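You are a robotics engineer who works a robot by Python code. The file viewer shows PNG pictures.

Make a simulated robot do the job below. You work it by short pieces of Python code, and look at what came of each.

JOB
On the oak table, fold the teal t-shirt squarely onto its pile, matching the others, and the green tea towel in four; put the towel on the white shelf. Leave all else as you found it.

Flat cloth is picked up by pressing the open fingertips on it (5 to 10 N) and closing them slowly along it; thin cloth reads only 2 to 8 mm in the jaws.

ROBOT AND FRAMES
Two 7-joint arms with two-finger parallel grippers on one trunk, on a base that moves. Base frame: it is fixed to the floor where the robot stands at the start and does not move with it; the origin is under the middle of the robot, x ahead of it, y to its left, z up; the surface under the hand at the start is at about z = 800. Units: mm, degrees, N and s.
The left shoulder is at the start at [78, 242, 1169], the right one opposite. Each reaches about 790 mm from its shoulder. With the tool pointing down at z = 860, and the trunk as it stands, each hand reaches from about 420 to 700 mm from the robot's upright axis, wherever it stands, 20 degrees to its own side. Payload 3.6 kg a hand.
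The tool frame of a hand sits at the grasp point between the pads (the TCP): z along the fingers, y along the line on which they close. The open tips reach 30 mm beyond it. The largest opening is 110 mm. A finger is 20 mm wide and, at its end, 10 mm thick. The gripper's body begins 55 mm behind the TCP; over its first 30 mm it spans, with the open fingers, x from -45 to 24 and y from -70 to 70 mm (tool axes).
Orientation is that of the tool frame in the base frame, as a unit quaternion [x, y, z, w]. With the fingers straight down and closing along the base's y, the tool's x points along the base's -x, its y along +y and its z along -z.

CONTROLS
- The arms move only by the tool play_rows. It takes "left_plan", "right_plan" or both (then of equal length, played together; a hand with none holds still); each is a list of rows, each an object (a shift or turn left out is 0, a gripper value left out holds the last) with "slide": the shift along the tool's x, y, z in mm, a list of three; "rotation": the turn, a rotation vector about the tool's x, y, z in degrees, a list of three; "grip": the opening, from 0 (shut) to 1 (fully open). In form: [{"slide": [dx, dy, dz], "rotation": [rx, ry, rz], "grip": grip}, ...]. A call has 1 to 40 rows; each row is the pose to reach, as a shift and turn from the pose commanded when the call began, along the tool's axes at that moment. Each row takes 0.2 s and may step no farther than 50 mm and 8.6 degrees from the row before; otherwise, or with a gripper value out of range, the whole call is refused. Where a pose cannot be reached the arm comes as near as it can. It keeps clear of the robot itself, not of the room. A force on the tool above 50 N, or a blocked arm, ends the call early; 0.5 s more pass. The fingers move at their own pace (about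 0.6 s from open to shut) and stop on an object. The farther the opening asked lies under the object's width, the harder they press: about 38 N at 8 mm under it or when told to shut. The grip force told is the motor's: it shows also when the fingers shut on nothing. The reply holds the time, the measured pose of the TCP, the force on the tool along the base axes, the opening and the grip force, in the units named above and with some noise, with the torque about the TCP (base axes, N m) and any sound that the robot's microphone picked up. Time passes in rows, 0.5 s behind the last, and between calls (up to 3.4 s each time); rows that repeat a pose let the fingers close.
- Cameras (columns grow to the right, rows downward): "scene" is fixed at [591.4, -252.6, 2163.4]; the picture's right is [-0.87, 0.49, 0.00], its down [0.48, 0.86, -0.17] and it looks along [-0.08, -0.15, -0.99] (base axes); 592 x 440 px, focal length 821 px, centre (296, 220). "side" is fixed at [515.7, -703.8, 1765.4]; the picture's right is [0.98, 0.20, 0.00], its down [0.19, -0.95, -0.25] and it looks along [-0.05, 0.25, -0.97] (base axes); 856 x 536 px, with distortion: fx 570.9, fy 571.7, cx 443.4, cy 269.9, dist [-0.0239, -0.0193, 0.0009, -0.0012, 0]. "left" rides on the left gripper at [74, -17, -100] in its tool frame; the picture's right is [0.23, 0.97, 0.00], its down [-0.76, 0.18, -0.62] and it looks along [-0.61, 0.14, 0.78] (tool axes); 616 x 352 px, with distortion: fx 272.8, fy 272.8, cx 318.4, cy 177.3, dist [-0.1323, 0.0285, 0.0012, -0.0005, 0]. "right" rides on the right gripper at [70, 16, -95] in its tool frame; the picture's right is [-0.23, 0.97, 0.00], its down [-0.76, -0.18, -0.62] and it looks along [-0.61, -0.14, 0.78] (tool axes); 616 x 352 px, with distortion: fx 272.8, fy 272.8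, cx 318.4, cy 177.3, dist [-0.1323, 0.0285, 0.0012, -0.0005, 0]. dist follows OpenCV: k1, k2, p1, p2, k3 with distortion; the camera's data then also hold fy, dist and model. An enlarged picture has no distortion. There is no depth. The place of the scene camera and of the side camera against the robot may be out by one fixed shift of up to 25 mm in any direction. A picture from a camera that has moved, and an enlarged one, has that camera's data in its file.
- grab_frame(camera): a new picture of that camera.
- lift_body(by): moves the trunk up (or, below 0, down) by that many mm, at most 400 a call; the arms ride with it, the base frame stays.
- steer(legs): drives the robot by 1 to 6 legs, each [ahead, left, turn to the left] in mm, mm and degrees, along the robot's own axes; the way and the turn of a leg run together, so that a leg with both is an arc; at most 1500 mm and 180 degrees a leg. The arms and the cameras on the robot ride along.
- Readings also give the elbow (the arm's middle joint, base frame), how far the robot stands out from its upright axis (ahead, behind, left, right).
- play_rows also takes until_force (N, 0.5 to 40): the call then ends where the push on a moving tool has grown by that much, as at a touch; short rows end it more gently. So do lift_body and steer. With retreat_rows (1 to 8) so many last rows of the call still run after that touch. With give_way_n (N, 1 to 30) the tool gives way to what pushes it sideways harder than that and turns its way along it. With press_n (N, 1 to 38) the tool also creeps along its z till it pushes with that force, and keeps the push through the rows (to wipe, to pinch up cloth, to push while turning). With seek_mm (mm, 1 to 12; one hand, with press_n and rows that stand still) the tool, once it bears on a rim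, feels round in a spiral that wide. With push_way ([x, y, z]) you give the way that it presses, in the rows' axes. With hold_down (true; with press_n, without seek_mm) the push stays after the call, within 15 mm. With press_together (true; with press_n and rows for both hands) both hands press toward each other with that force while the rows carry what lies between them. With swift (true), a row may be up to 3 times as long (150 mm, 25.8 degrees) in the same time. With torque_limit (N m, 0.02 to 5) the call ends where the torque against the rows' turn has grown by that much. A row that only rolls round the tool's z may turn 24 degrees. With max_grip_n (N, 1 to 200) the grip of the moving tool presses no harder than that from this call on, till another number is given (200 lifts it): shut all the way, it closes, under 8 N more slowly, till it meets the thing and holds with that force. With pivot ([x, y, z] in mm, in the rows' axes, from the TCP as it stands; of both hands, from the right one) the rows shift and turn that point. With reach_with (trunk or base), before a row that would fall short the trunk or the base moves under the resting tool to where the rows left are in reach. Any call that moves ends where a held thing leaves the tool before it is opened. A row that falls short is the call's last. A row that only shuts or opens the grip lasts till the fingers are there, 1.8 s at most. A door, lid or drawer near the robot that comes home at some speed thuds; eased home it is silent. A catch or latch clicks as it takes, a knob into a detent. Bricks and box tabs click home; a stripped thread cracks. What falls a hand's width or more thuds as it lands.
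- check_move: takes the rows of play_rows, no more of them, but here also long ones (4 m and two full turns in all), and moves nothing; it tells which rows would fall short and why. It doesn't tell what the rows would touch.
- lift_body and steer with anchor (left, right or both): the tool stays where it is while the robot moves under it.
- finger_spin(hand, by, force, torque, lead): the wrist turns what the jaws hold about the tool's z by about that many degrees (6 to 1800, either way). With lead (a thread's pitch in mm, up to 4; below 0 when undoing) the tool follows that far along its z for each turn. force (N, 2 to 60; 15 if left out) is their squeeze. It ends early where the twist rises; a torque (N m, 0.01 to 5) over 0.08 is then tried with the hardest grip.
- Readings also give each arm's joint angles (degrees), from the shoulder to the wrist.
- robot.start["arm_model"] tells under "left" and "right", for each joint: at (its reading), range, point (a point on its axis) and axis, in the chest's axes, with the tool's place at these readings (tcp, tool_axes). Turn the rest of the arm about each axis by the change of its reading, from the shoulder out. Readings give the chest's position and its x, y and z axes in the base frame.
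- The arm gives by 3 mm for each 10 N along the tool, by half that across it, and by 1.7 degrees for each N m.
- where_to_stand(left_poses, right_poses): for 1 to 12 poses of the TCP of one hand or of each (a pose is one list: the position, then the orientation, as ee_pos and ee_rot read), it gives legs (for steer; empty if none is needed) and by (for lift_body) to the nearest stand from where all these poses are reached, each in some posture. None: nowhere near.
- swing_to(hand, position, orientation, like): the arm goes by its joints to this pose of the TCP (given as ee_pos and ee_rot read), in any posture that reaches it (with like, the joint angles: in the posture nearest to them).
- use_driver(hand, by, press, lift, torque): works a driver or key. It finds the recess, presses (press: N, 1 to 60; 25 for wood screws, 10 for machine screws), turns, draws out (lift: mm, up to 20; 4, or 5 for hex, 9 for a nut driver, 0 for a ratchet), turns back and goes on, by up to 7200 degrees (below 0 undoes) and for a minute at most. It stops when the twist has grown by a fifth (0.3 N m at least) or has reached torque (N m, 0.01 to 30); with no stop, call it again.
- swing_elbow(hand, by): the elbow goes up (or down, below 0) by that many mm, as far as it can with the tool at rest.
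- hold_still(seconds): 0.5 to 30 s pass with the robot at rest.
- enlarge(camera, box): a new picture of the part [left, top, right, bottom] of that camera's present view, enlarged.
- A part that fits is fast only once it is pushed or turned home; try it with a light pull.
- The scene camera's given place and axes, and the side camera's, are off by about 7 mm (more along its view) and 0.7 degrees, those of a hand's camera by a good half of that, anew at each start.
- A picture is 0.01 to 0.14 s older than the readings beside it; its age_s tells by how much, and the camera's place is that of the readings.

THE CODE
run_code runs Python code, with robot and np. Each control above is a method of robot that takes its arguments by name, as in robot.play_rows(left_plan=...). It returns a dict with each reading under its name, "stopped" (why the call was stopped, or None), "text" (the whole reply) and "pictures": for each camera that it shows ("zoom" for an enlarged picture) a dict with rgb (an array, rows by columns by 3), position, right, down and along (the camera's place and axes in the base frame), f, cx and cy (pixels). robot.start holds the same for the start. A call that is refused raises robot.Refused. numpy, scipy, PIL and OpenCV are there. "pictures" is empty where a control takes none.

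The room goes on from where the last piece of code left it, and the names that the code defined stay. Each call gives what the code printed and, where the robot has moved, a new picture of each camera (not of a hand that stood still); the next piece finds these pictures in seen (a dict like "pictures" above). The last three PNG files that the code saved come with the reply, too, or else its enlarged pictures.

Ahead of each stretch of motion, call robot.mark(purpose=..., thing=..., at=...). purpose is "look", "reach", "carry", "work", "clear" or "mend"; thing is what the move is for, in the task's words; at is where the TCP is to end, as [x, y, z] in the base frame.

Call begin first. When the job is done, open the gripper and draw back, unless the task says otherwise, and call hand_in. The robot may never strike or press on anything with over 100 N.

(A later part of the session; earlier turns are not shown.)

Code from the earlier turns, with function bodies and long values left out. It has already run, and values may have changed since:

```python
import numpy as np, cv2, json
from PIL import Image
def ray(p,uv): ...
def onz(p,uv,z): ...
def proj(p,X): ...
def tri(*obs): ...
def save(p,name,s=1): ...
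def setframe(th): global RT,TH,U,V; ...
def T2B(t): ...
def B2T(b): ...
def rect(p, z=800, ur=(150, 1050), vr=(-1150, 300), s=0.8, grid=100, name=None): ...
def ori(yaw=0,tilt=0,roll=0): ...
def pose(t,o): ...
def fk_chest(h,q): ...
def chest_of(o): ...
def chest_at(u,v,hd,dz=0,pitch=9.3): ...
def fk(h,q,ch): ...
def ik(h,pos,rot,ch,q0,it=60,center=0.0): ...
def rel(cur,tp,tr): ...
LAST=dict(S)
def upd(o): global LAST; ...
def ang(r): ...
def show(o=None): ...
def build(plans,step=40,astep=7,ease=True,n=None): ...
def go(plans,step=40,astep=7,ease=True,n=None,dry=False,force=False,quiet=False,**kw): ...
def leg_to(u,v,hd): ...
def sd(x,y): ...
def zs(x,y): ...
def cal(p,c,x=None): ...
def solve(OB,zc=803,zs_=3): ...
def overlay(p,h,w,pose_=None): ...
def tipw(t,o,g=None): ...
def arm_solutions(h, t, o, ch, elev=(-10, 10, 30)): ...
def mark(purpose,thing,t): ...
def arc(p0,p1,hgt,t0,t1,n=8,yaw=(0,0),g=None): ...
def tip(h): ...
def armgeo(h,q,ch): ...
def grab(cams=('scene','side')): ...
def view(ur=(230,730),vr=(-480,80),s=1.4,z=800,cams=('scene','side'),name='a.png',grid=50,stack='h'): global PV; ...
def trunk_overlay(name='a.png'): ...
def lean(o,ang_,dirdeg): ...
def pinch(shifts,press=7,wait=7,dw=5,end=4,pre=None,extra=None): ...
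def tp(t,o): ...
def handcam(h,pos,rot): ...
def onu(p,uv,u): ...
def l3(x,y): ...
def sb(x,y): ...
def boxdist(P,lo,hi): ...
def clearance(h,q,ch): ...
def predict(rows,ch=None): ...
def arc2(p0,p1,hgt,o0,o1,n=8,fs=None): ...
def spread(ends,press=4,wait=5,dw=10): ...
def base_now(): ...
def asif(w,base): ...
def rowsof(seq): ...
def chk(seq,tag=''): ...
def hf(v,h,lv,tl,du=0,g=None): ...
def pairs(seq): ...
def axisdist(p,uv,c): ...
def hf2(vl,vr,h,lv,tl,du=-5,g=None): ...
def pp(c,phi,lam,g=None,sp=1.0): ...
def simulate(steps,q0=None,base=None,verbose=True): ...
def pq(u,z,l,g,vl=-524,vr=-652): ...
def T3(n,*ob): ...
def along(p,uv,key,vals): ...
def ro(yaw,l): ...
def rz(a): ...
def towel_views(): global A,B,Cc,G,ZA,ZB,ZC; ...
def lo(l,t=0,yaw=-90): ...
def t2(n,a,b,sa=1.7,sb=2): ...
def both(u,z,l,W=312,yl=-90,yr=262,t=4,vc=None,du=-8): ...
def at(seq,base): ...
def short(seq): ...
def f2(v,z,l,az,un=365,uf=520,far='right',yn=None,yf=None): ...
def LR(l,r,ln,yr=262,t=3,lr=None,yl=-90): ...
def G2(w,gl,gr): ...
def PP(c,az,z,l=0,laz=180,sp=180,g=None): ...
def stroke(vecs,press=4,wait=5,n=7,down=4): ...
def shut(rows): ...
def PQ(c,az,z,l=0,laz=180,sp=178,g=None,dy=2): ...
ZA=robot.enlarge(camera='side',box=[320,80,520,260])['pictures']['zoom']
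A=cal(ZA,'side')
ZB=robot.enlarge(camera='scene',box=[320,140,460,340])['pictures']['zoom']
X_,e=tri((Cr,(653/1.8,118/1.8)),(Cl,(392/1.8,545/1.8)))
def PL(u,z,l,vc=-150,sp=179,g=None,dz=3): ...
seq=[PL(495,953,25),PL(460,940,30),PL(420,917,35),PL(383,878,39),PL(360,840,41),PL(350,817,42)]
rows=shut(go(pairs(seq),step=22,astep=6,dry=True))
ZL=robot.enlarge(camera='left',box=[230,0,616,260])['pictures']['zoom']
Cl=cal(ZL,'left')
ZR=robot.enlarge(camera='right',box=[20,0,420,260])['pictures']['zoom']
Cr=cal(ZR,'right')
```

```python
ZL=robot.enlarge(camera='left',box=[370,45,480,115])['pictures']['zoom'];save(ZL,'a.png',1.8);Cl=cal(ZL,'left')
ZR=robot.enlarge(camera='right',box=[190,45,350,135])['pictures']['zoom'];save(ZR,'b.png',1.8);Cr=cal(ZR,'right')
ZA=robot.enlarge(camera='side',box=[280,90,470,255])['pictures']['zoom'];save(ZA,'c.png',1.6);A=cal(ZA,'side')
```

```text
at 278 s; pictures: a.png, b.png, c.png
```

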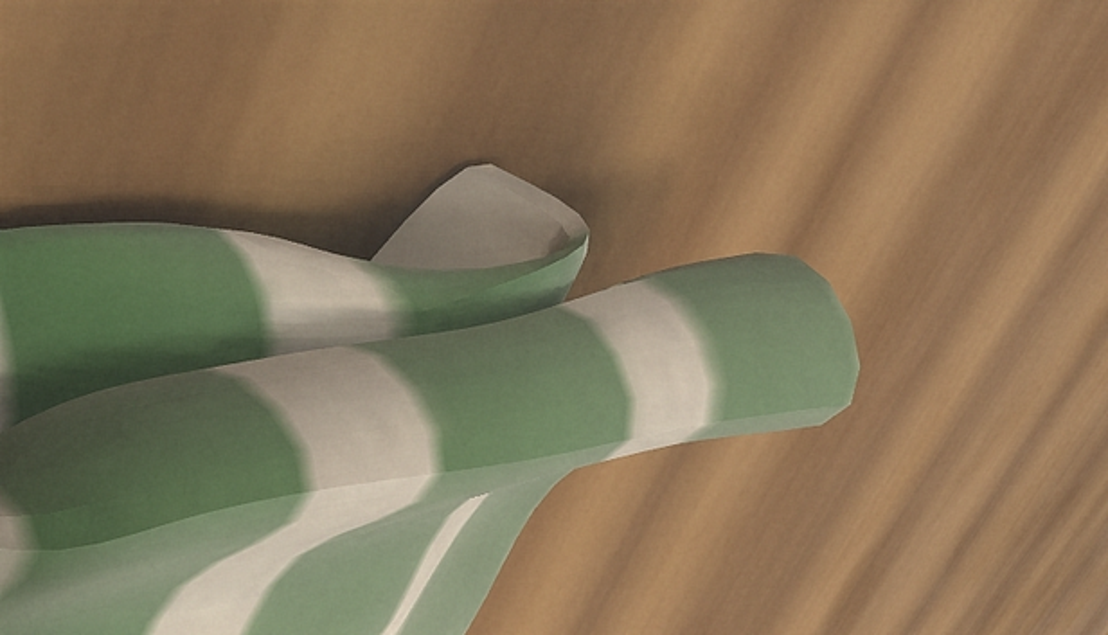

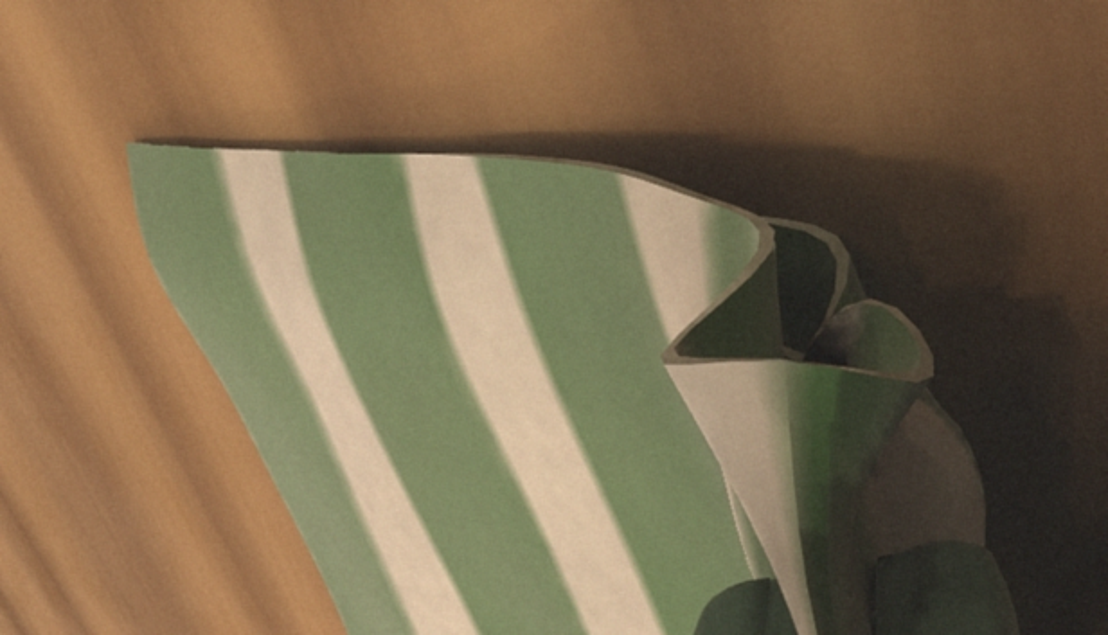

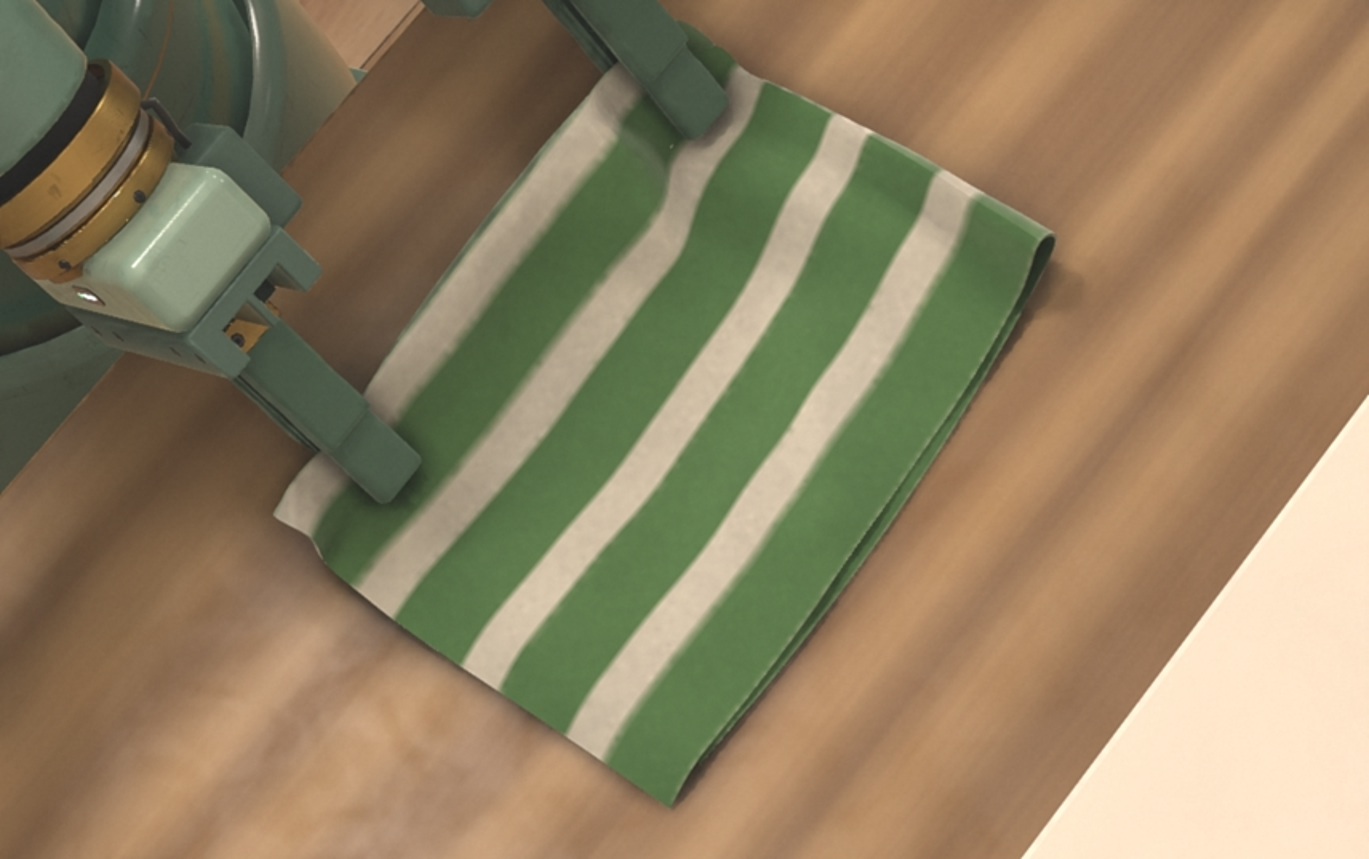

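```python
for n,p,z in (('corner',(490,165),803),('edge',(375,260),803),('bend',(587,238),812),('w7',(320,255),812),('top corner',(850,340),828)):
    print(n,B2T(onz(Cl,(p[0]/1.8,p[1]/1.8),z)))
X_,e=tri((Cl,(855/1.8,380/1.8)),(A,(1045/1.6,236/1.6)));print('top corner',B2T(X_),e)
print(LAST['text'][-900:])
print([k for k in LAST.keys()])
```

```text
corner [[453.3 -23.5 803. ]]
edge [[439.9 -31.7 803. ]]
bend [[459.4 -26.8 812. ]]
w7 [[413.7 -27.2 812. ]]
top corner [[491.3 -31.4 828. ]]
top corner [486.4 -32.9 832.1] [0.7, 0.7]
 0.0, -0.2]
left_wrist_torque: [-0.02, -0.04, 0.0]
left_gripper_width: 4.3
left_gripper_force: 4.8
left_joint angles: [74.1, 27.0, -108.1, 128.3, 53.9, -118.3, 58.1]
left_elbow: [328.9, 90.1, 1036.1]
right_ee_pos: [202.5, -352.2, 838.4]
right_ee_rot: [-0.509, 0.783, -0.298, 0.197]
right_ft_force: [-0.7, -0.9, 0.8]
right_wrist_torque: [0.13, 0.06, 0.12]
right_gripper_width: 4.5
right_gripper_force: 37.9
right_joint angles: [66.5, 32.1, -101.1, 130.0, 48.5, -117.3, 49.8]
right_elbow: [2.0, -577.0, 1011.9]
left joints allow a turn about the tool's z of: [260.0, -200.0]
right joints allow a turn about the tool's z of: [210.0, -260.0]
trunk travel left (down, up): [-285.0, 479.0]
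robot x, y, heading: [-126.1, -101.6, -24.2]
stands out: [430.0, 300.0, 420.0, 450.0]
chest position: [-70.9, -124.5, 1171.0]
chest axes: [[0.9011, -0.4022, -0.1624], [0.4076, 0.9132, 0.0], [0.1483, -0.0662, 0.9867]]
['stopped', 'text', 'clock', 'left_ee_pos', 'left_ee_rot', 'left_ft_force', 'left_wrist_torque', 'left_gripper_width', 'left_gripper_force', 'left_joint angles', 'left_elbow', 'right_ee_pos', 'right_ee_rot', 'right_ft_force', 'right_wrist_torque', 'right_gripper_width', 'right_gripper_force', 'right_joint angles', 'right_elbow', 'trunk travel left (down, up)', 'robot x, y, heading', 'stands out', 'chest position', 'chest axes', 'pictures', 'arm_model', "left joints allow a turn about the tool's z of", "right joints allow a turn about the tool's z of", 'left_mean force', 'right_mean force']
at 278 s; pictures: none, as the robot has not moved
```

```python
up=[PL(385,890,48),PL(440,1010,60),PL(510,1170,72),PL(560,1295,75)]
print('up',short(up))
for b in [(0,-184,0),(25,-184,0)]:
    sh=[PL(665,1295,75,vc=-190),PL(850,1275,75,vc=-190),PL(800,1255,75,vc=-190),PL(760,1215,75,vc=-190),PL(728,1156,76,vc=-190),PL(660,1160,76,vc=-190)]
    print(b,short(up+at(sh,b)))
b=(20,-184,0)
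simulate([('move',[p]) for p in up]+[('ride',b)]+[('move',[p]) for p in sh]);
```

```text
up OK
(0, -184, 0) OK
(25, -184, 0) OK
  move left {'shelf': 313, 'table': 64, 'wall': 542} err 0 tcp [363. -60. 912.] elb [ 276.  222. 1073.] [81, 29, -102, 132, 60, -123, 57]
  move right {'shelf': 315, 'table': 62, 'wall': 282} err 0 tcp [ 362. -240.  909.] elb [ 252. -527. 1040.] [73, 32, -95, 133, 56, -124, 49]
  move left {'shelf': 259, 'table': 119, 'wall': 509} err 0 tcp [ 414.  -61. 1027.] elb [ 288.  226. 1132.] [92, 30, -94, 133, 66, -126, 52]
  move right {'shelf': 260, 'table': 116, 'wall': 283} err 0 tcp [ 413. -239. 1024.] elb [ 273. -527. 1094.] [83, 32, -86, 134, 62, -128, 45]
  move left {'shelf': 235, 'table': 219, 'wall': 458} err 0 tcp [ 481.  -60. 1181.] elb [ 288.  227. 1204.] [106, 30, -83, 122, 67, -116, 34]
  move right {'shelf': 235, 'table': 216, 'wall': 283} err 0 tcp [ 480. -240. 1178.] elb [ 286. -521. 1170.] [98, 31, -75, 123, 65, -119, 29]
  move left {'shelf': 225, 'table': 349, 'wall': 413} err 0 tcp [ 531.  -60. 1304.] elb [ 285.  205. 1258.] [116, 25, -75, 103, 70, -106, 15]
  move right {'shelf': 225, 'table': 327, 'wall': 293} err 0 tcp [ 530. -240. 1301.] elb [ 289. -497. 1230.] [109, 25, -68, 104, 68, -110, 12]
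  ride left {'shelf': 153, 'table': 337, 'wall': 319} err 0 tcp [ 625.  -98. 1304.] elb [ 378.  167. 1258.] [116, 25, -75, 103, 70, -106, 15]
  ride right {'shelf': 151, 'table': 334, 'wall': 275} err 0 tcp [ 624. -277. 1301.] elb [ 384. -535. 1230.] [109, 25, -68, 104, 68, -110, 12]
  move left {'shelf': 145, 'table': 337, 'wall': 308} err 0.2 tcp [ 636. -100. 1304.] elb [ 380.  162. 1256.] [115, 25, -75, 100, 68, -104, 13]
  move right {'shelf': 143, 'table': 333, 'wall': 276} err 0.2 tcp [ 635. -280. 1301.] elb [ 385. -534. 1229.] [109, 25, -68, 102, 66, -107, 9]
  move left {'shelf': 87, 'table': 335, 'wall': 123} err 0.4 tcp [ 821. -100. 1284.] elb [ 401.   42. 1245.] [112, 2, -78, 38, 53, -58, -25]
  move right {'shelf': 84, 'table': 332, 'wall': 124} err 0.3 tcp [ 820. -280. 1281.] elb [ 404. -423. 1234.] [110, 5, -72, 42, 50, -60, -26]
  move left {'shelf': 67, 'table': 333, 'wall': 148} err 0.1 tcp [ 771. -100. 1264.] elb [ 402.  105. 1228.] [109, 14, -78, 66, 52, -73, -9]
  move right {'shelf': 64, 'table': 328, 'wall': 149} err 0.1 tcp [ 770. -280. 1261.] elb [ 403. -480. 1210.] [105, 15, -72, 68, 49, -75, -12]
  move left {'shelf': 28, 'table': 327, 'wall': 193} err 0 tcp [ 731. -100. 1224.] elb [ 398.  138. 1205.] [105, 20, -79, 83, 50, -82, 3]
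  move right {'shelf': 25, 'table': 319, 'wall': 194} err 0 tcp [ 730. -280. 1221.] elb [ 398. -512. 1182.] [100, 21, -72, 85, 47, -84, -1]
  move left {'shelf': 12, 'table': 308, 'wall': 230} err 0 tcp [ 699. -100. 1165.] elb [ 394.  160. 1170.] [99, 24, -82, 95, 43, -88, 13]
  move right {'shelf': 12, 'table': 290, 'wall': 231} err 0 tcp [ 698. -280. 1162.] elb [ 391. -534. 1145.] [93, 25, -75, 97, 41, -89, 8]
  move left {'shelf': 60, 'table': 310, 'wall': 280} err 0 tcp [ 631. -101. 1169.] elb [ 387.  178. 1166.] [98, 28, -80, 112, 50, -104, 22]
  move right {'shelf': 61, 'table': 281, 'wall': 258} err 0 tcp [ 630. -279. 1166.] elb [ 383. -552. 1136.] [91, 29, -72, 113, 47, -105, 17]
at 278 s; pictures: scene, side
```

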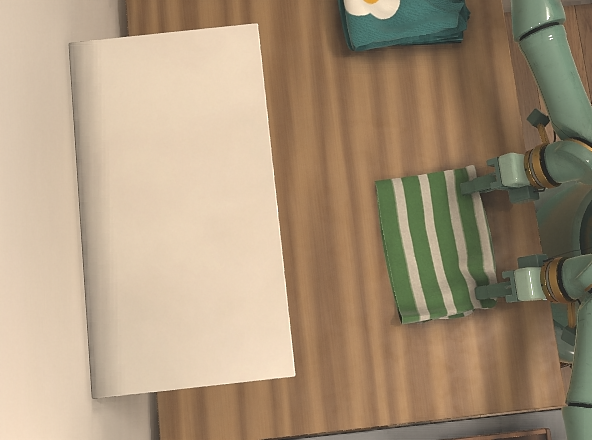

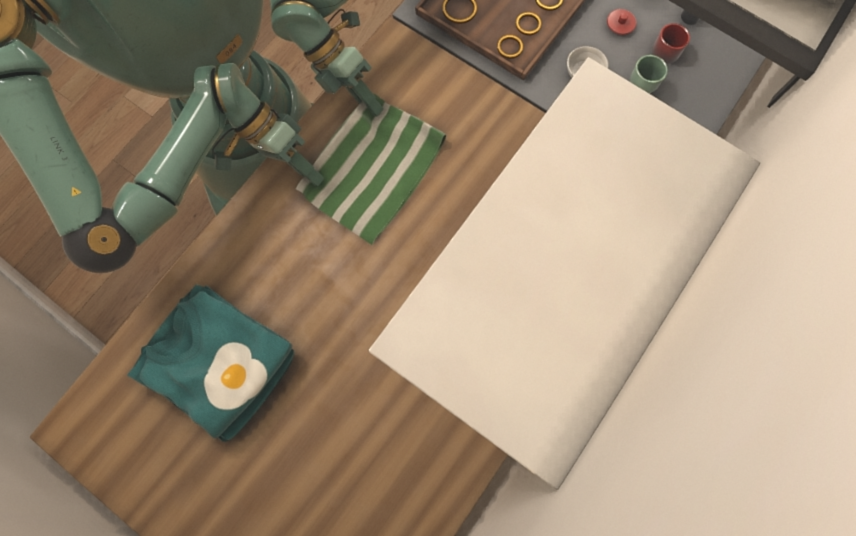

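```python
up=[PL(385,890,48),PL(440,1010,60),PL(510,1175,72),PL(560,1318,76)]
mark('carry','green tea towel, to the white shelf',up[-1][1][0])
o=go(pairs(up),step=36,astep=6)
mark('carry','green tea towel, to the white shelf',up[-1][1][0]+[90,-40,0])
o=upd(robot.steer(legs=[leg_to(15,-184,0)]));show(o)
```

```text
stopped: None | t 282.1 | base [ -73.9 -144.1] -0.2 chest [ -14.1 -142.8 1171.2]
  left [ 530.4  -60.6 1327.2] [-89.9   0.2  75.8] w 4.2 gf 5.1 F [-0.3 -0.  -1.1] elb [ 285.3  200.4 1265.1] q [117.0, 24.0, -73.0, 100.0, 71.0, -107.0, 13.0]
  right [ 529.2 -238.5 1324.5] [ 90.   -0.2 -76.2] w 4.3 gf 37.6 F [-0.2 -1.4  0.5] elb [ 290.5 -490.1 1239. ] q [111.0, 25.0, -66.0, 103.0, 69.0, -111.0, 10.0]
   {"left joints allow a turn about the tool's z of": [190.0, -210.0], "right joints allow a turn about the tool's z of": [220.0, -190.0]}
stopped: None | t 284.1 | base [  14.3 -181.7] 0.1 chest [  72.9 -182.5 1171.5]
  left [ 617.1  -98.4 1327.7] [-89.7   0.2  75.9] w 4.2 gf 4.7 F [-0.6 -0.2 -1.1] elb [ 371.   162.1 1264.9] q [117.0, 24.0, -73.0, 101.0, 71.0, -107.0, 13.0]
  right [ 616.4 -275.6 1324.6] [ 90.2  -0.2 -76.2] w 4.3 gf 38.0 F [-0.5 -1.1  0.5] elb [ 380.1 -529.2 1239.1] q [111.0, 25.0, -66.0, 103.0, 69.0, -111.0, 10.0]
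at 284 s; pictures: scene, right, left, side
```

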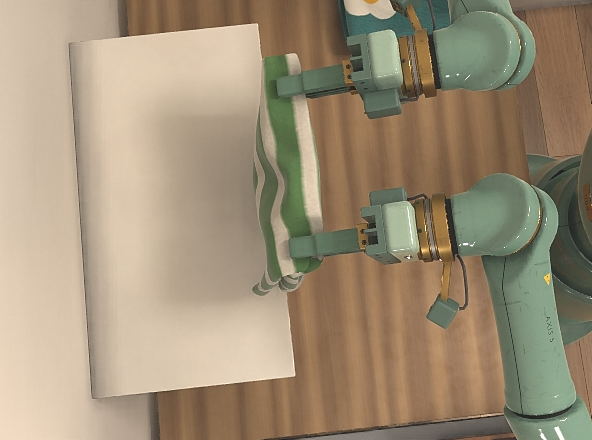

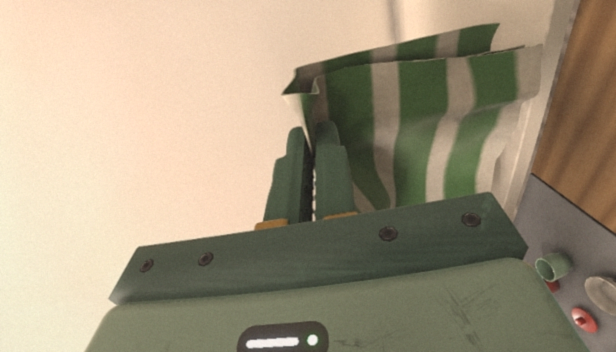

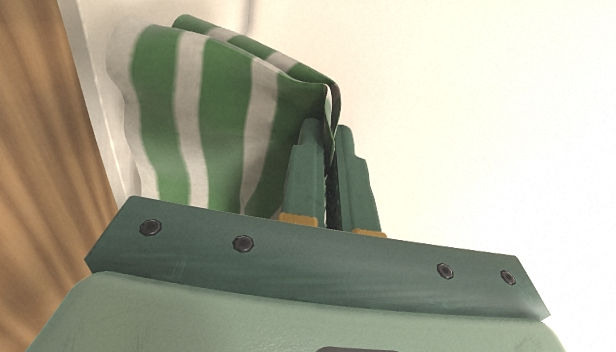

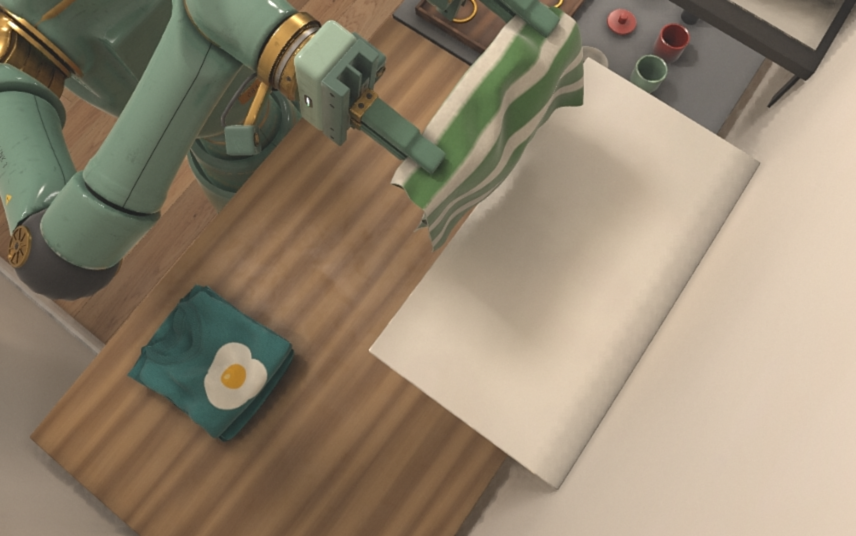

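```python
ZL=robot.enlarge(camera='left',box=[60,0,400,230])['pictures']['zoom'];save(ZL,'a.png',1.8);Cl=cal(ZL,'left')
ZR=robot.enlarge(camera='right',box=[260,0,600,240])['pictures']['zoom'];save(ZR,'b.png',1.8);Cr=cal(ZR,'right')
ZA=robot.enlarge(camera='side',box=[360,0,620,260])['pictures']['zoom'];A=cal(ZA,'side')
ZB=robot.enlarge(camera='scene',box=[200,40,380,310])['pictures']['zoom'];B=cal(ZB,'scene')
im=Image.new('RGB',(856+592,536));im.paste(Image.fromarray(ZA['rgb']),(0,0));im.paste(Image.fromarray(ZB['rgb']),(856,0));im.save('c.png')
print(tip('left'),tip('right'))
```

```text
[ 646.2  -98.3 1320.4] [ 645.5 -275.5 1317.4]
at 286 s; pictures: a.png, b.png, c.png
```

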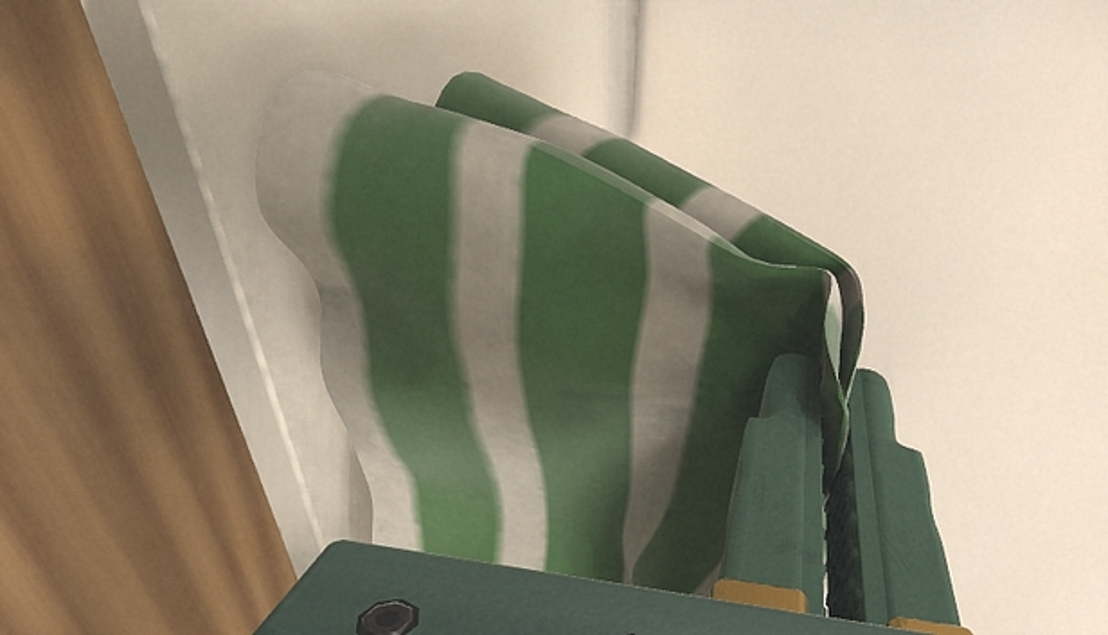

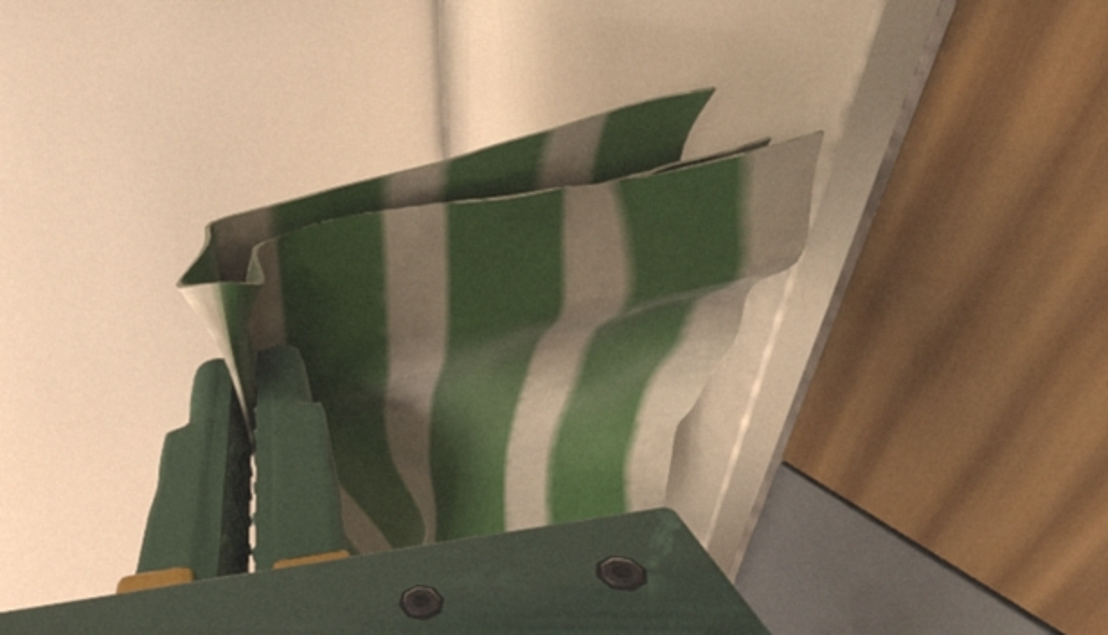

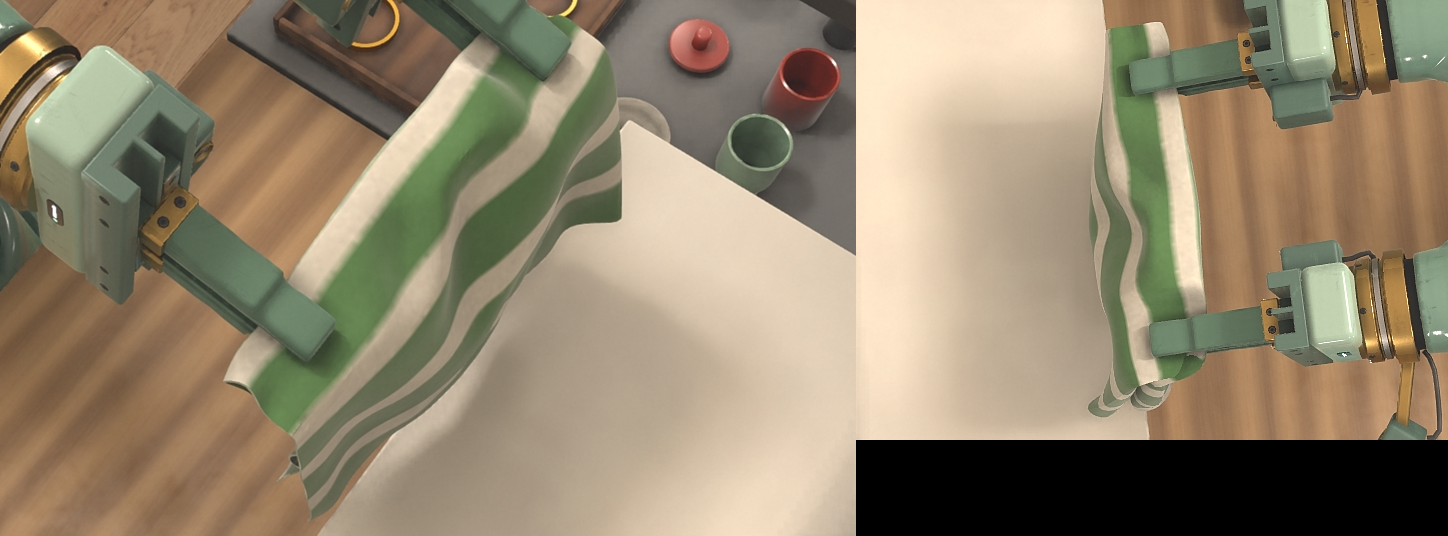

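```python
def tt(n,*ob):
    X_,e=tri(*ob);x=B2T(X_);print(n,x.round(1),e);return x
s=lambda x,y:(x/1.8,y/1.8)
tt('R near outer',(Cr,s(822,131)),(A,(280,481)))
tt('R near inner',(Cr,s(769,140)),(A,(297,475)))
tt('R far',(Cr,s(715,88)),(A,(311,519)))
tt('L far',(Cl,s(465,75)),(B,(1095-856,412)))
tt('L far',(Cl,s(465,75)),(A,(620,218)))
tt('L near',(Cl,s(300,75)),(B,(1148-856,406)))
tt('R tip',(A,(322,345)),(B,(1131-856,77)))
tt('L tip',(A,(556,62)),(B,(1152-856,340)))
# near half's lower edge from the two hand cameras, on planes u = const
def onu(p,uv,u):
    d=B2T(ray(p,uv)[0]);o=B2T(np.array(p['position']));return (o+d*(u-o[0])/d[0]).round(1)
for u in (650,660,670,680):
    print(u,[onu(Cl,s(*q),u).tolist() for q in ((258,190),(320,300),(325,400),(372,510))])
    print(u,[onu(Cr,s(*q),u).tolist() for q in ((803,260),(748,290),(715,380),(670,480))])
for n,cam,pts in (('L',Cl,[(160,60),(240,310),(310,520)]),('R',Cr,[(885,10),(790,290),(715,520)])):
    print(n,'shelf top edge',[onu(cam,s(*q),664).tolist() for q in pts])
for n,cam,pts in (('L',Cl,[(92,30),(190,290),(290,560)]),('R',Cr,[(945,20),(850,270),(745,560)])):
    print(n,'shelf lower edge',[onu(cam,s(*q),664).tolist() for q in pts])
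```

```text
R near outer [ 639.2 -294.1 1173.5] [2.2, 2.2]
R near inner [ 646.4 -290.2 1180. ] [4.8, 4.8]
R far [ 666.1 -302.4 1178.6] [2.1, 2.1]
L far [ 700.3  -66.4 1197.6] [1.0, 1.0]
L far [ 703.6  -66.5 1196.7] [2.0, 2.0]
L near [ 661.9  -68.2 1184.1] [1.3, 1.3]
R tip [ 651.5 -269.9 1323.5] [0.2, 0.2]
L tip [ 655.   -96.5 1322.3] [0.1, 0.1]
650 [[650.0, -94.5, 1177.5], [650.0, -118.9, 1187.8], [650.0, -152.0, 1181.0], [650.0, -191.6, 1188.4]]
650 [[650.0, -255.9, 1152.4], [650.0, -252.0, 1168.8], [650.0, -222.6, 1171.8], [650.0, -183.5, 1179.6]]
660 [[660.0, -99.7, 1165.5], [660.0, -125.9, 1176.6], [660.0, -161.5, 1169.4], [660.0, -204.1, 1177.3]]
660 [[660.0, -249.0, 1139.5], [660.0, -244.8, 1157.1], [660.0, -213.2, 1160.3], [660.0, -171.3, 1168.6]]
670 [[670.0, -104.9, 1153.6], [670.0, -133.0, 1165.5], [670.0, -171.1, 1157.7], [670.0, -216.7, 1166.2]]
670 [[670.0, -242.0, 1126.5], [670.0, -237.5, 1145.4], [670.0, -203.8, 1148.8], [670.0, -159.0, 1157.7]]
680 [[680.0, -110.1, 1141.6], [680.0, -140.0, 1154.3], [680.0, -180.6, 1146.1], [680.0, -229.3, 1155.1]]
680 [[680.0, -235.0, 1113.6], [680.0, -230.3, 1133.6], [680.0, -194.4, 1137.3], [680.0, -146.8, 1146.8]]
L shelf top edge [[664.0, -77.1, 1142.0], [664.0, -141.9, 1141.8], [664.0, -227.4, 1143.0]]
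R shelf top edge [[664.0, -311.0, 1134.3], [664.0, -236.5, 1135.6], [664.0, -131.4, 1135.7]]
L shelf lower edge [[664.0, -75.3, 1124.1], [664.0, -141.0, 1125.1], [664.0, -257.3, 1126.0]]
R shelf lower edge [[664.0, -304.2, 1113.6], [664.0, -236.4, 1113.6], [664.0, -93.5, 1110.3]]
at 286 s; pictures: none, as the robot has not moved
```

```python
def PS(u,zl,zr,l=76,g=None,vl=-99,vr=-277):
    return (tipw((u,vl,zl),lean(ori(-90),l,180),g),tipw((u-1,vr,zr),lean(ori(90),l,180),g))
print('wall junction',[B2T(onz(Cl,s(*q),1142)).round().tolist() for q in ((637,20),(633,120))],[B2T(onz(Cr,s(*q),1135.5)).round().tolist() for q in ((438,20),(445,140))])
def laypath(u0=877,zl=1278,zr=1281.5,l=76):
    P=[(15,0),(35,4),(55,10),(80,24),(105,45),(130,76),(149,104),(158,122)]
    return [PS(u0-x,zl-d+4*d/122,zr-d-4.5*d/122,l) for x,d in P]
for l in (76,82):
  for b in [base_now(),(35,-181.7,0.1),(48,-181.7,0.1)]:
    print(l,np.round(b),short(at([PS(800,1305,1305,l),PS(877,1283,1286,l)]+laypath(l=l),b)))
```

```text
wall junction [[[917.0, -63.0, 1142.0]], [[919.0, -112.0, 1142.0]]] [[[904.0, -313.0, 1136.0]], [[901.0, -252.0, 1136.0]]]
76 [  14. -182.    0.] l:2 the arm is stretched 17.0 | r:2 the arm is stretched 11.0
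76 [  35. -182.    0.] OK
76 [  48. -182.    0.] OK
82 [  14. -182.    0.] l:2 the arm is stretched 4.0
82 [  35. -182.    0.] OK
82 [  48. -182.    0.] OK
at 286 s; pictures: scene, side
```

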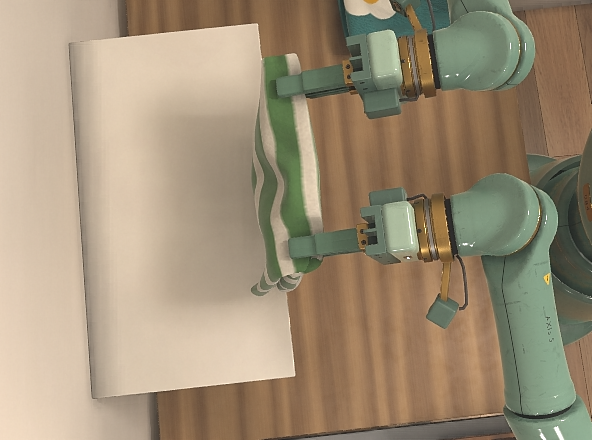

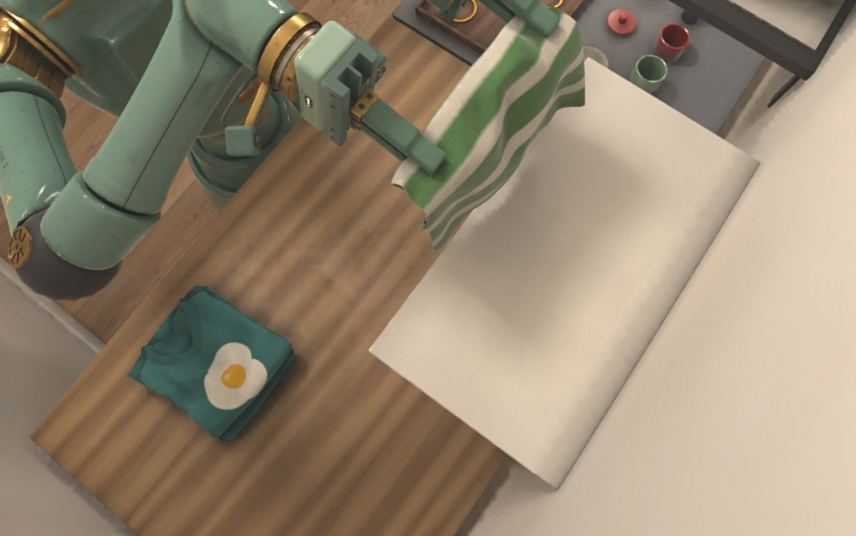

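```python
mark('carry','green tea towel, onto the white shelf',PS(871,1285,1288)[1][0])
o=upd(robot.steer(legs=[leg_to(42,-181.7,0.1)]));show(o)
seq=[PS(800,1312,1312,77),PS(871,1286,1289,78)]
rows=go(pairs(seq),step=28,astep=6,dry=True);predict(rows)
o=go(pairs(seq),step=28,astep=6)
```

```text
stopped: None | t 287.6 | base [  41. -182.] 0.2 chest [  99.8 -182.9 1171.4]
  left [ 644.1  -98.1 1327.9] [-89.7   0.2  75.9] w 4.2 gf 4.8 F [-1.  -0.1 -0.8] elb [ 398.5  162.2 1265.1] q [117.0, 24.0, -73.0, 101.0, 71.0, -107.0, 13.0]
  right [ 643.3 -275.9 1324.6] [ 90.2  -0.2 -76.2] w 4.3 gf 37.7 F [-0.7 -1.   0.8] elb [ 407.4 -529.  1239. ] q [111.0, 25.0, -66.0, 103.0, 69.0, -111.0, 10.0]
check: 9 rows; every row is in reach
left min clearance (mm,row) {'shelf': (91, 9), 'table': (330, 8), 'wall': (107, 9)} end elbow [ 422.5   48.4 1242.9] q [112.0, 3.0, -78.0, 41.0, 49.0, -56.0, -23.0] err 0.5
right min clearance (mm,row) {'shelf': (94, 9), 'table': (329, 3), 'wall': (107, 9)} end elbow [ 425.8 -423.4 1235.2] q [110.0, 5.0, -71.0, 43.0, 46.0, -59.0, -25.0] err 0.0
stopped: None | t 290.2 | base [  41. -182.] 0.2 chest [ 100.8 -182.6 1171.4]
  left [ 841.8  -99.3 1291.6] [-89.8  -0.2  77.9] w 4.2 gf 4.6 F [-0.8 -0.  -1. ] elb [ 423.2   47.3 1241. ] q [111.0, 3.0, -76.0, 41.0, 48.0, -58.0, -23.0]
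  right [ 840.8 -276.9 1294.9] [ 89.9   0.2 -77.9] w 4.3 gf 38.1 F [-0.2 -1.1  0.5] elb [ 427.6 -423.8 1233. ] q [109.0, 5.0, -70.0, 44.0, 45.0, -60.0, -25.0]
   {"left joints allow a turn about the tool's z of": [160.0, -240.0], "right joints allow a turn about the tool's z of": [240.0, -160.0]}
at 290 s; pictures: scene, right, left, side
```

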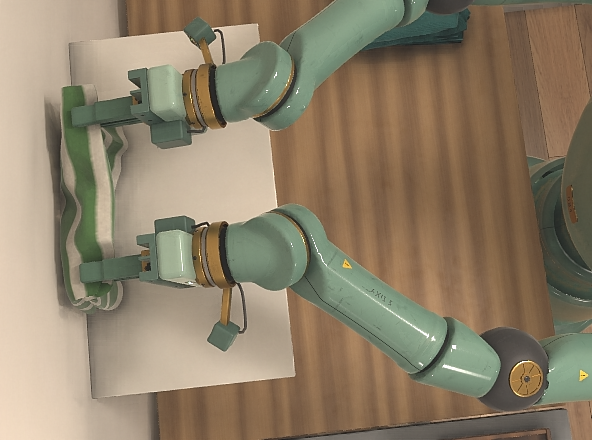

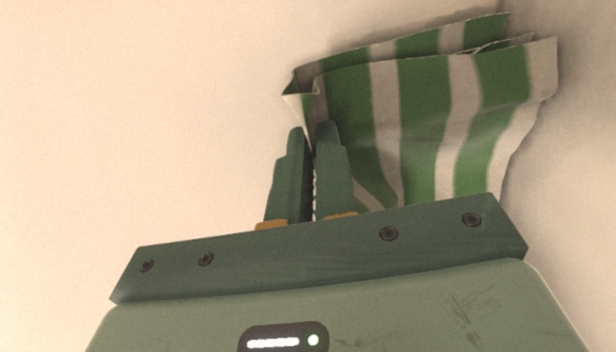

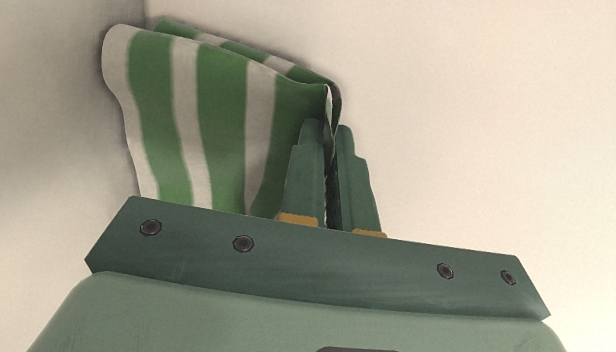

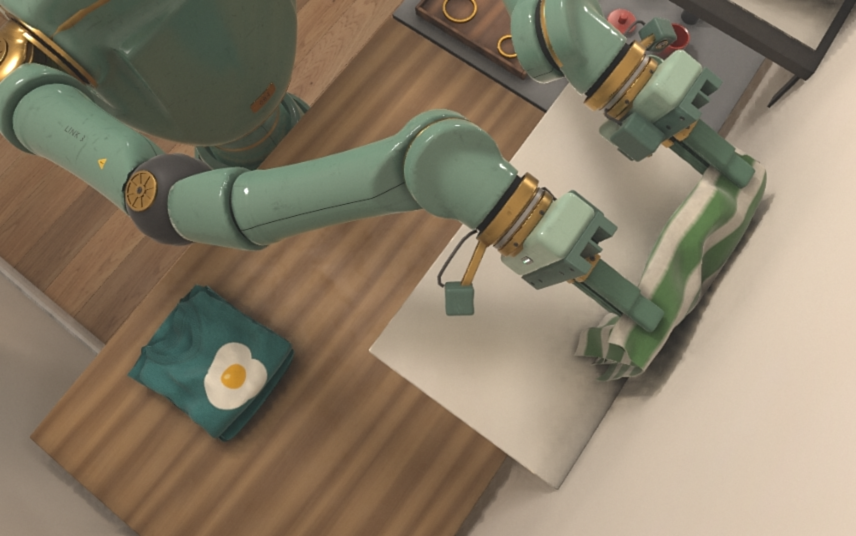

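```python
ZL=robot.enlarge(camera='left',box=[60,0,400,230])['pictures']['zoom'];save(ZL,'a.png',1.8);Cl=cal(ZL,'left')
ZR=robot.enlarge(camera='right',box=[260,0,600,240])['pictures']['zoom'];save(ZR,'b.png',1.8);Cr=cal(ZR,'right')
ZA=robot.enlarge(camera='side',box=[540,150,780,400])['pictures']['zoom'];A=cal(ZA,'side')
ZB=robot.enlarge(camera='scene',box=[20,60,200,340])['pictures']['zoom'];B=cal(ZB,'scene')
im=Image.new('RGB',(856+592,536));im.paste(Image.fromarray(ZA['rgb']),(0,0));im.paste(Image.fromarray(ZB['rgb']),(856,0));im.save('c.png')
print(tip('left'),tip('right'))
```

```text
[ 871.1  -99.2 1285.3] [ 870.1 -276.9 1288.6]
at 293 s; pictures: a.png, b.png, c.png
```

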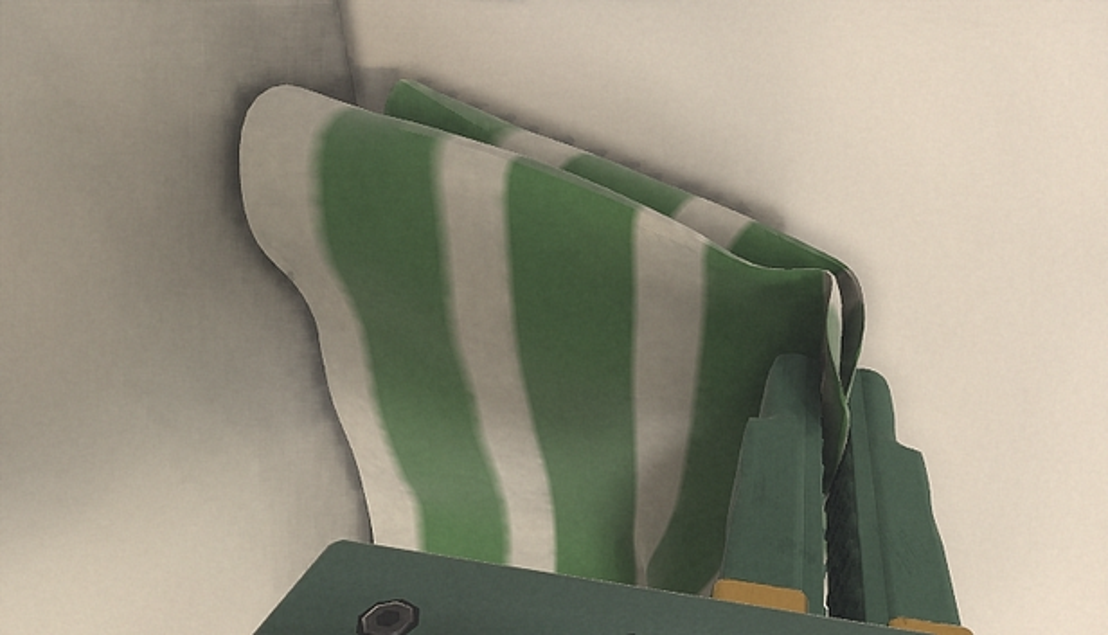

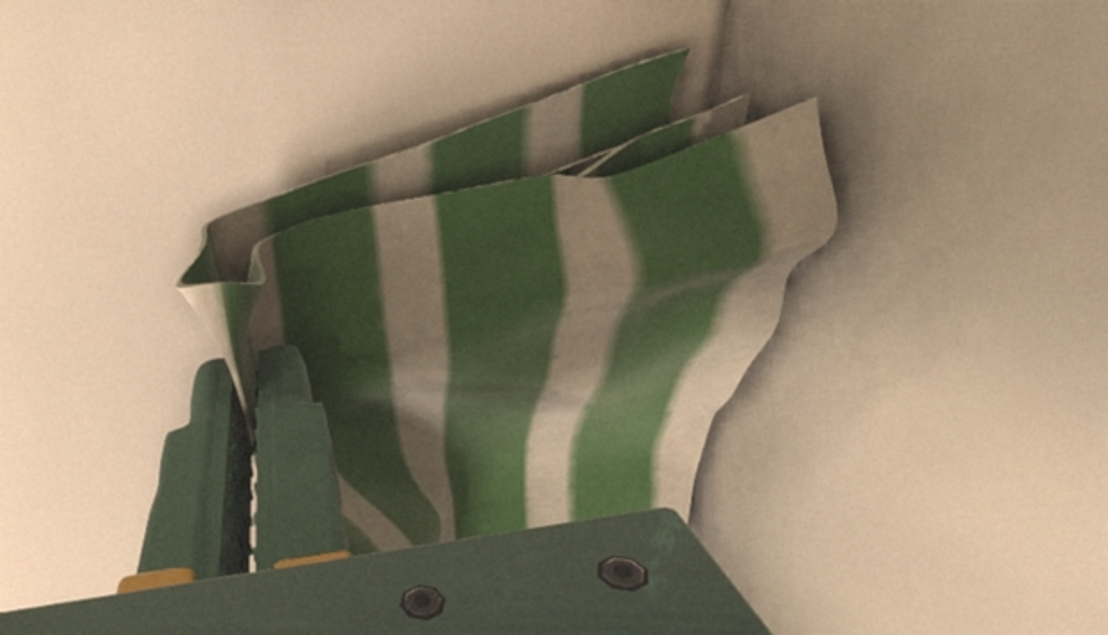

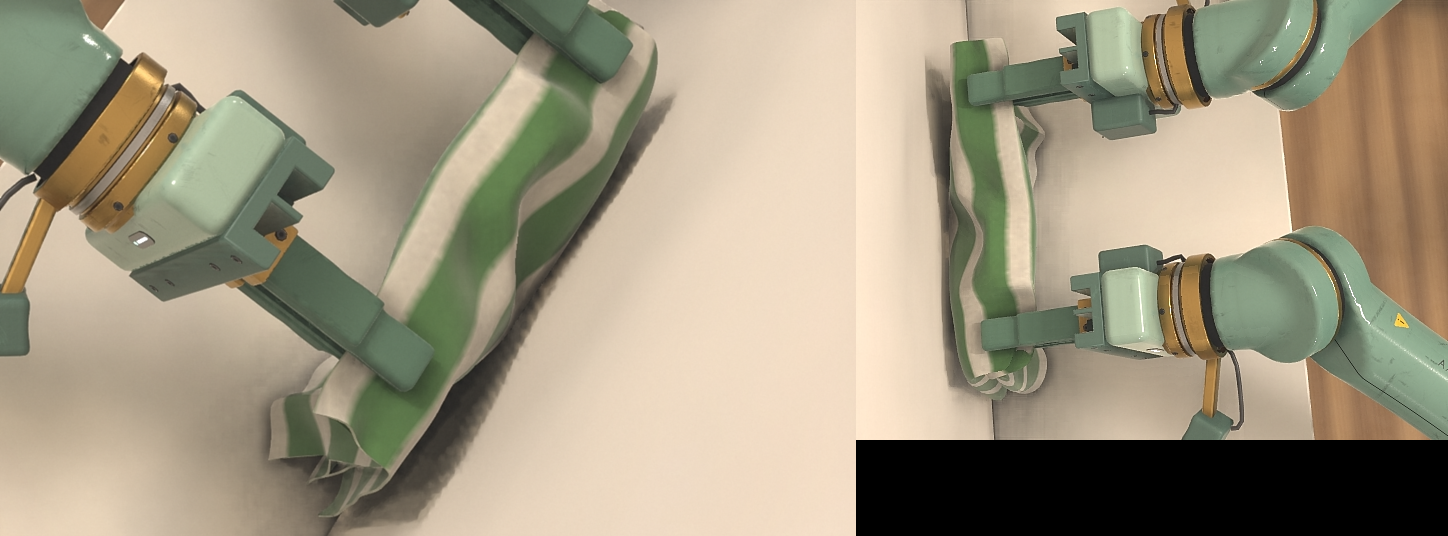

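```python
tt('R near outer',(Cr,s(817,97)),(A,(269,460)))
tt('R near inner',(Cr,s(748,95)),(A,(309,483)))
tt('R far',(Cr,s(688,49)),(A,(319,516)))
tt('R near bend',(Cr,s(835,228)),(A,(271,405)))
tt('R near bend',(Cr,s(835,228)),(B,(1045-856,133)))
tt('L near',(Cl,s(243,180)),(B,(1046-856,368)))
tt('L near end',(Cl,s(285,86)),(B,(1015-856,394)))
tt('R tip',(A,(420,367)),(B,(969-856,89)))
for z in (1140,1146): print(z,[B2T(onz(Cl,s(*q),z+4)).round().tolist() for q in ((285,86),(243,180),(310,310),(372,530))],[B2T(onz(Cr,s(*q),z-3)).round().tolist() for q in ((817,97),(835,228),(785,300),(715,415),(692,510))])
print('junction',B2T(onz(Cl,s(350,60),1142)),B2T(onz(Cr,s(722,40),1136)))
```

```text
R near outer [ 872.  -299.8 1143. ] [2.5, 2.5]
R near inner [ 895.8 -296.9 1138.1] [2.9, 2.9]
R far [ 906.2 -310.1 1149.5] [2.6, 2.6]
R near bend [ 857.8 -274.2 1143. ] [1.6, 1.6]
R near bend [ 856.8 -276.1 1144. ] [0.6, 0.6]
L near [ 865.2  -85.  1156.1] [1.2, 1.2]
L near end [ 892.9  -70.2 1144.2] [3.1, 3.1]
R tip [ 875.8 -267.1 1302.2] [0.1, 0.1]
1140 [[[892.0, -73.0, 1144.0]], [[875.0, -91.0, 1144.0]], [[884.0, -126.0, 1144.0]], [[886.0, -210.0, 1144.0]]] [[[877.0, -301.0, 1137.0]], [[863.0, -273.0, 1137.0]], [[870.0, -251.0, 1137.0]], [[882.0, -205.0, 1137.0]], [[881.0, -161.0, 1137.0]]]
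1146 [[[886.0, -71.0, 1150.0]], [[870.0, -89.0, 1150.0]], [[878.0, -122.0, 1150.0]], [[880.0, -203.0, 1150.0]]] [[[872.0, -302.0, 1143.0]], [[858.0, -276.0, 1143.0]], [[865.0, -255.0, 1143.0]], [[876.0, -210.0, 1143.0]], [[875.0, -168.0, 1143.0]]]
junction [[ 915.4  -69.2 1142. ]] [[ 909.8 -311.6 1136. ]]
at 293 s; pictures: none, as the robot has not moved
```

```python
def LP(x,d,l): return PS(871-x,1285.3-d*(126/133)**(d/133),1288.6-d,l)
seq=[LP(10,3,78),LP(30,7,78),LP(52,13,77.5),LP(78,26,77)]
mark('carry','green tea towel, lay it on the white shelf',seq[-1][1][0])
o=go(pairs(seq),step=20,astep=6)
ZL=robot.enlarge(camera='left',box=[60,0,400,230])['pictures']['zoom'];save(ZL,'a.png',1.8);Cl=cal(ZL,'left')
ZR=robot.enlarge(camera='right',box=[260,0,600,240])['pictures']['zoom'];save(ZR,'b.png',1.8);Cr=cal(ZR,'right')
ZA=robot.enlarge(camera='side',box=[510,150,750,400])['pictures']['zoom'];A=cal(ZA,'side');save(ZA,'c.png',1.5)
```

```text
stopped: None | t 294.3 | base [  41.  -181.9] 0.2 chest [ 100.8 -182.6 1171.4]
  left [ 764.1  -98.3 1266.1] [-90.3   0.1  77.1] w 4.2 gf 5.5 F [-0.5 -0.  -1.1] elb [ 420.1  128.1 1217.9] q [107.0, 18.0, -76.0, 77.0, 50.0, -80.0, -3.0]
  right [ 763.  -277.8 1268.3] [ 90.1  -0.4 -76.9] w 4.3 gf 38.0 F [ 0.1 -0.9  0.9] elb [ 423.2 -497.8 1204. ] q [104.0, 19.0, -70.0, 79.0, 48.0, -82.0, -7.0]
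   {"left joints allow a turn about the tool's z of": [200.0, -230.0], "right joints allow a turn about the tool's z of": [230.0, -200.0]}
at 295 s; pictures: scene, right, left, side, a.png, b.png, c.png
```

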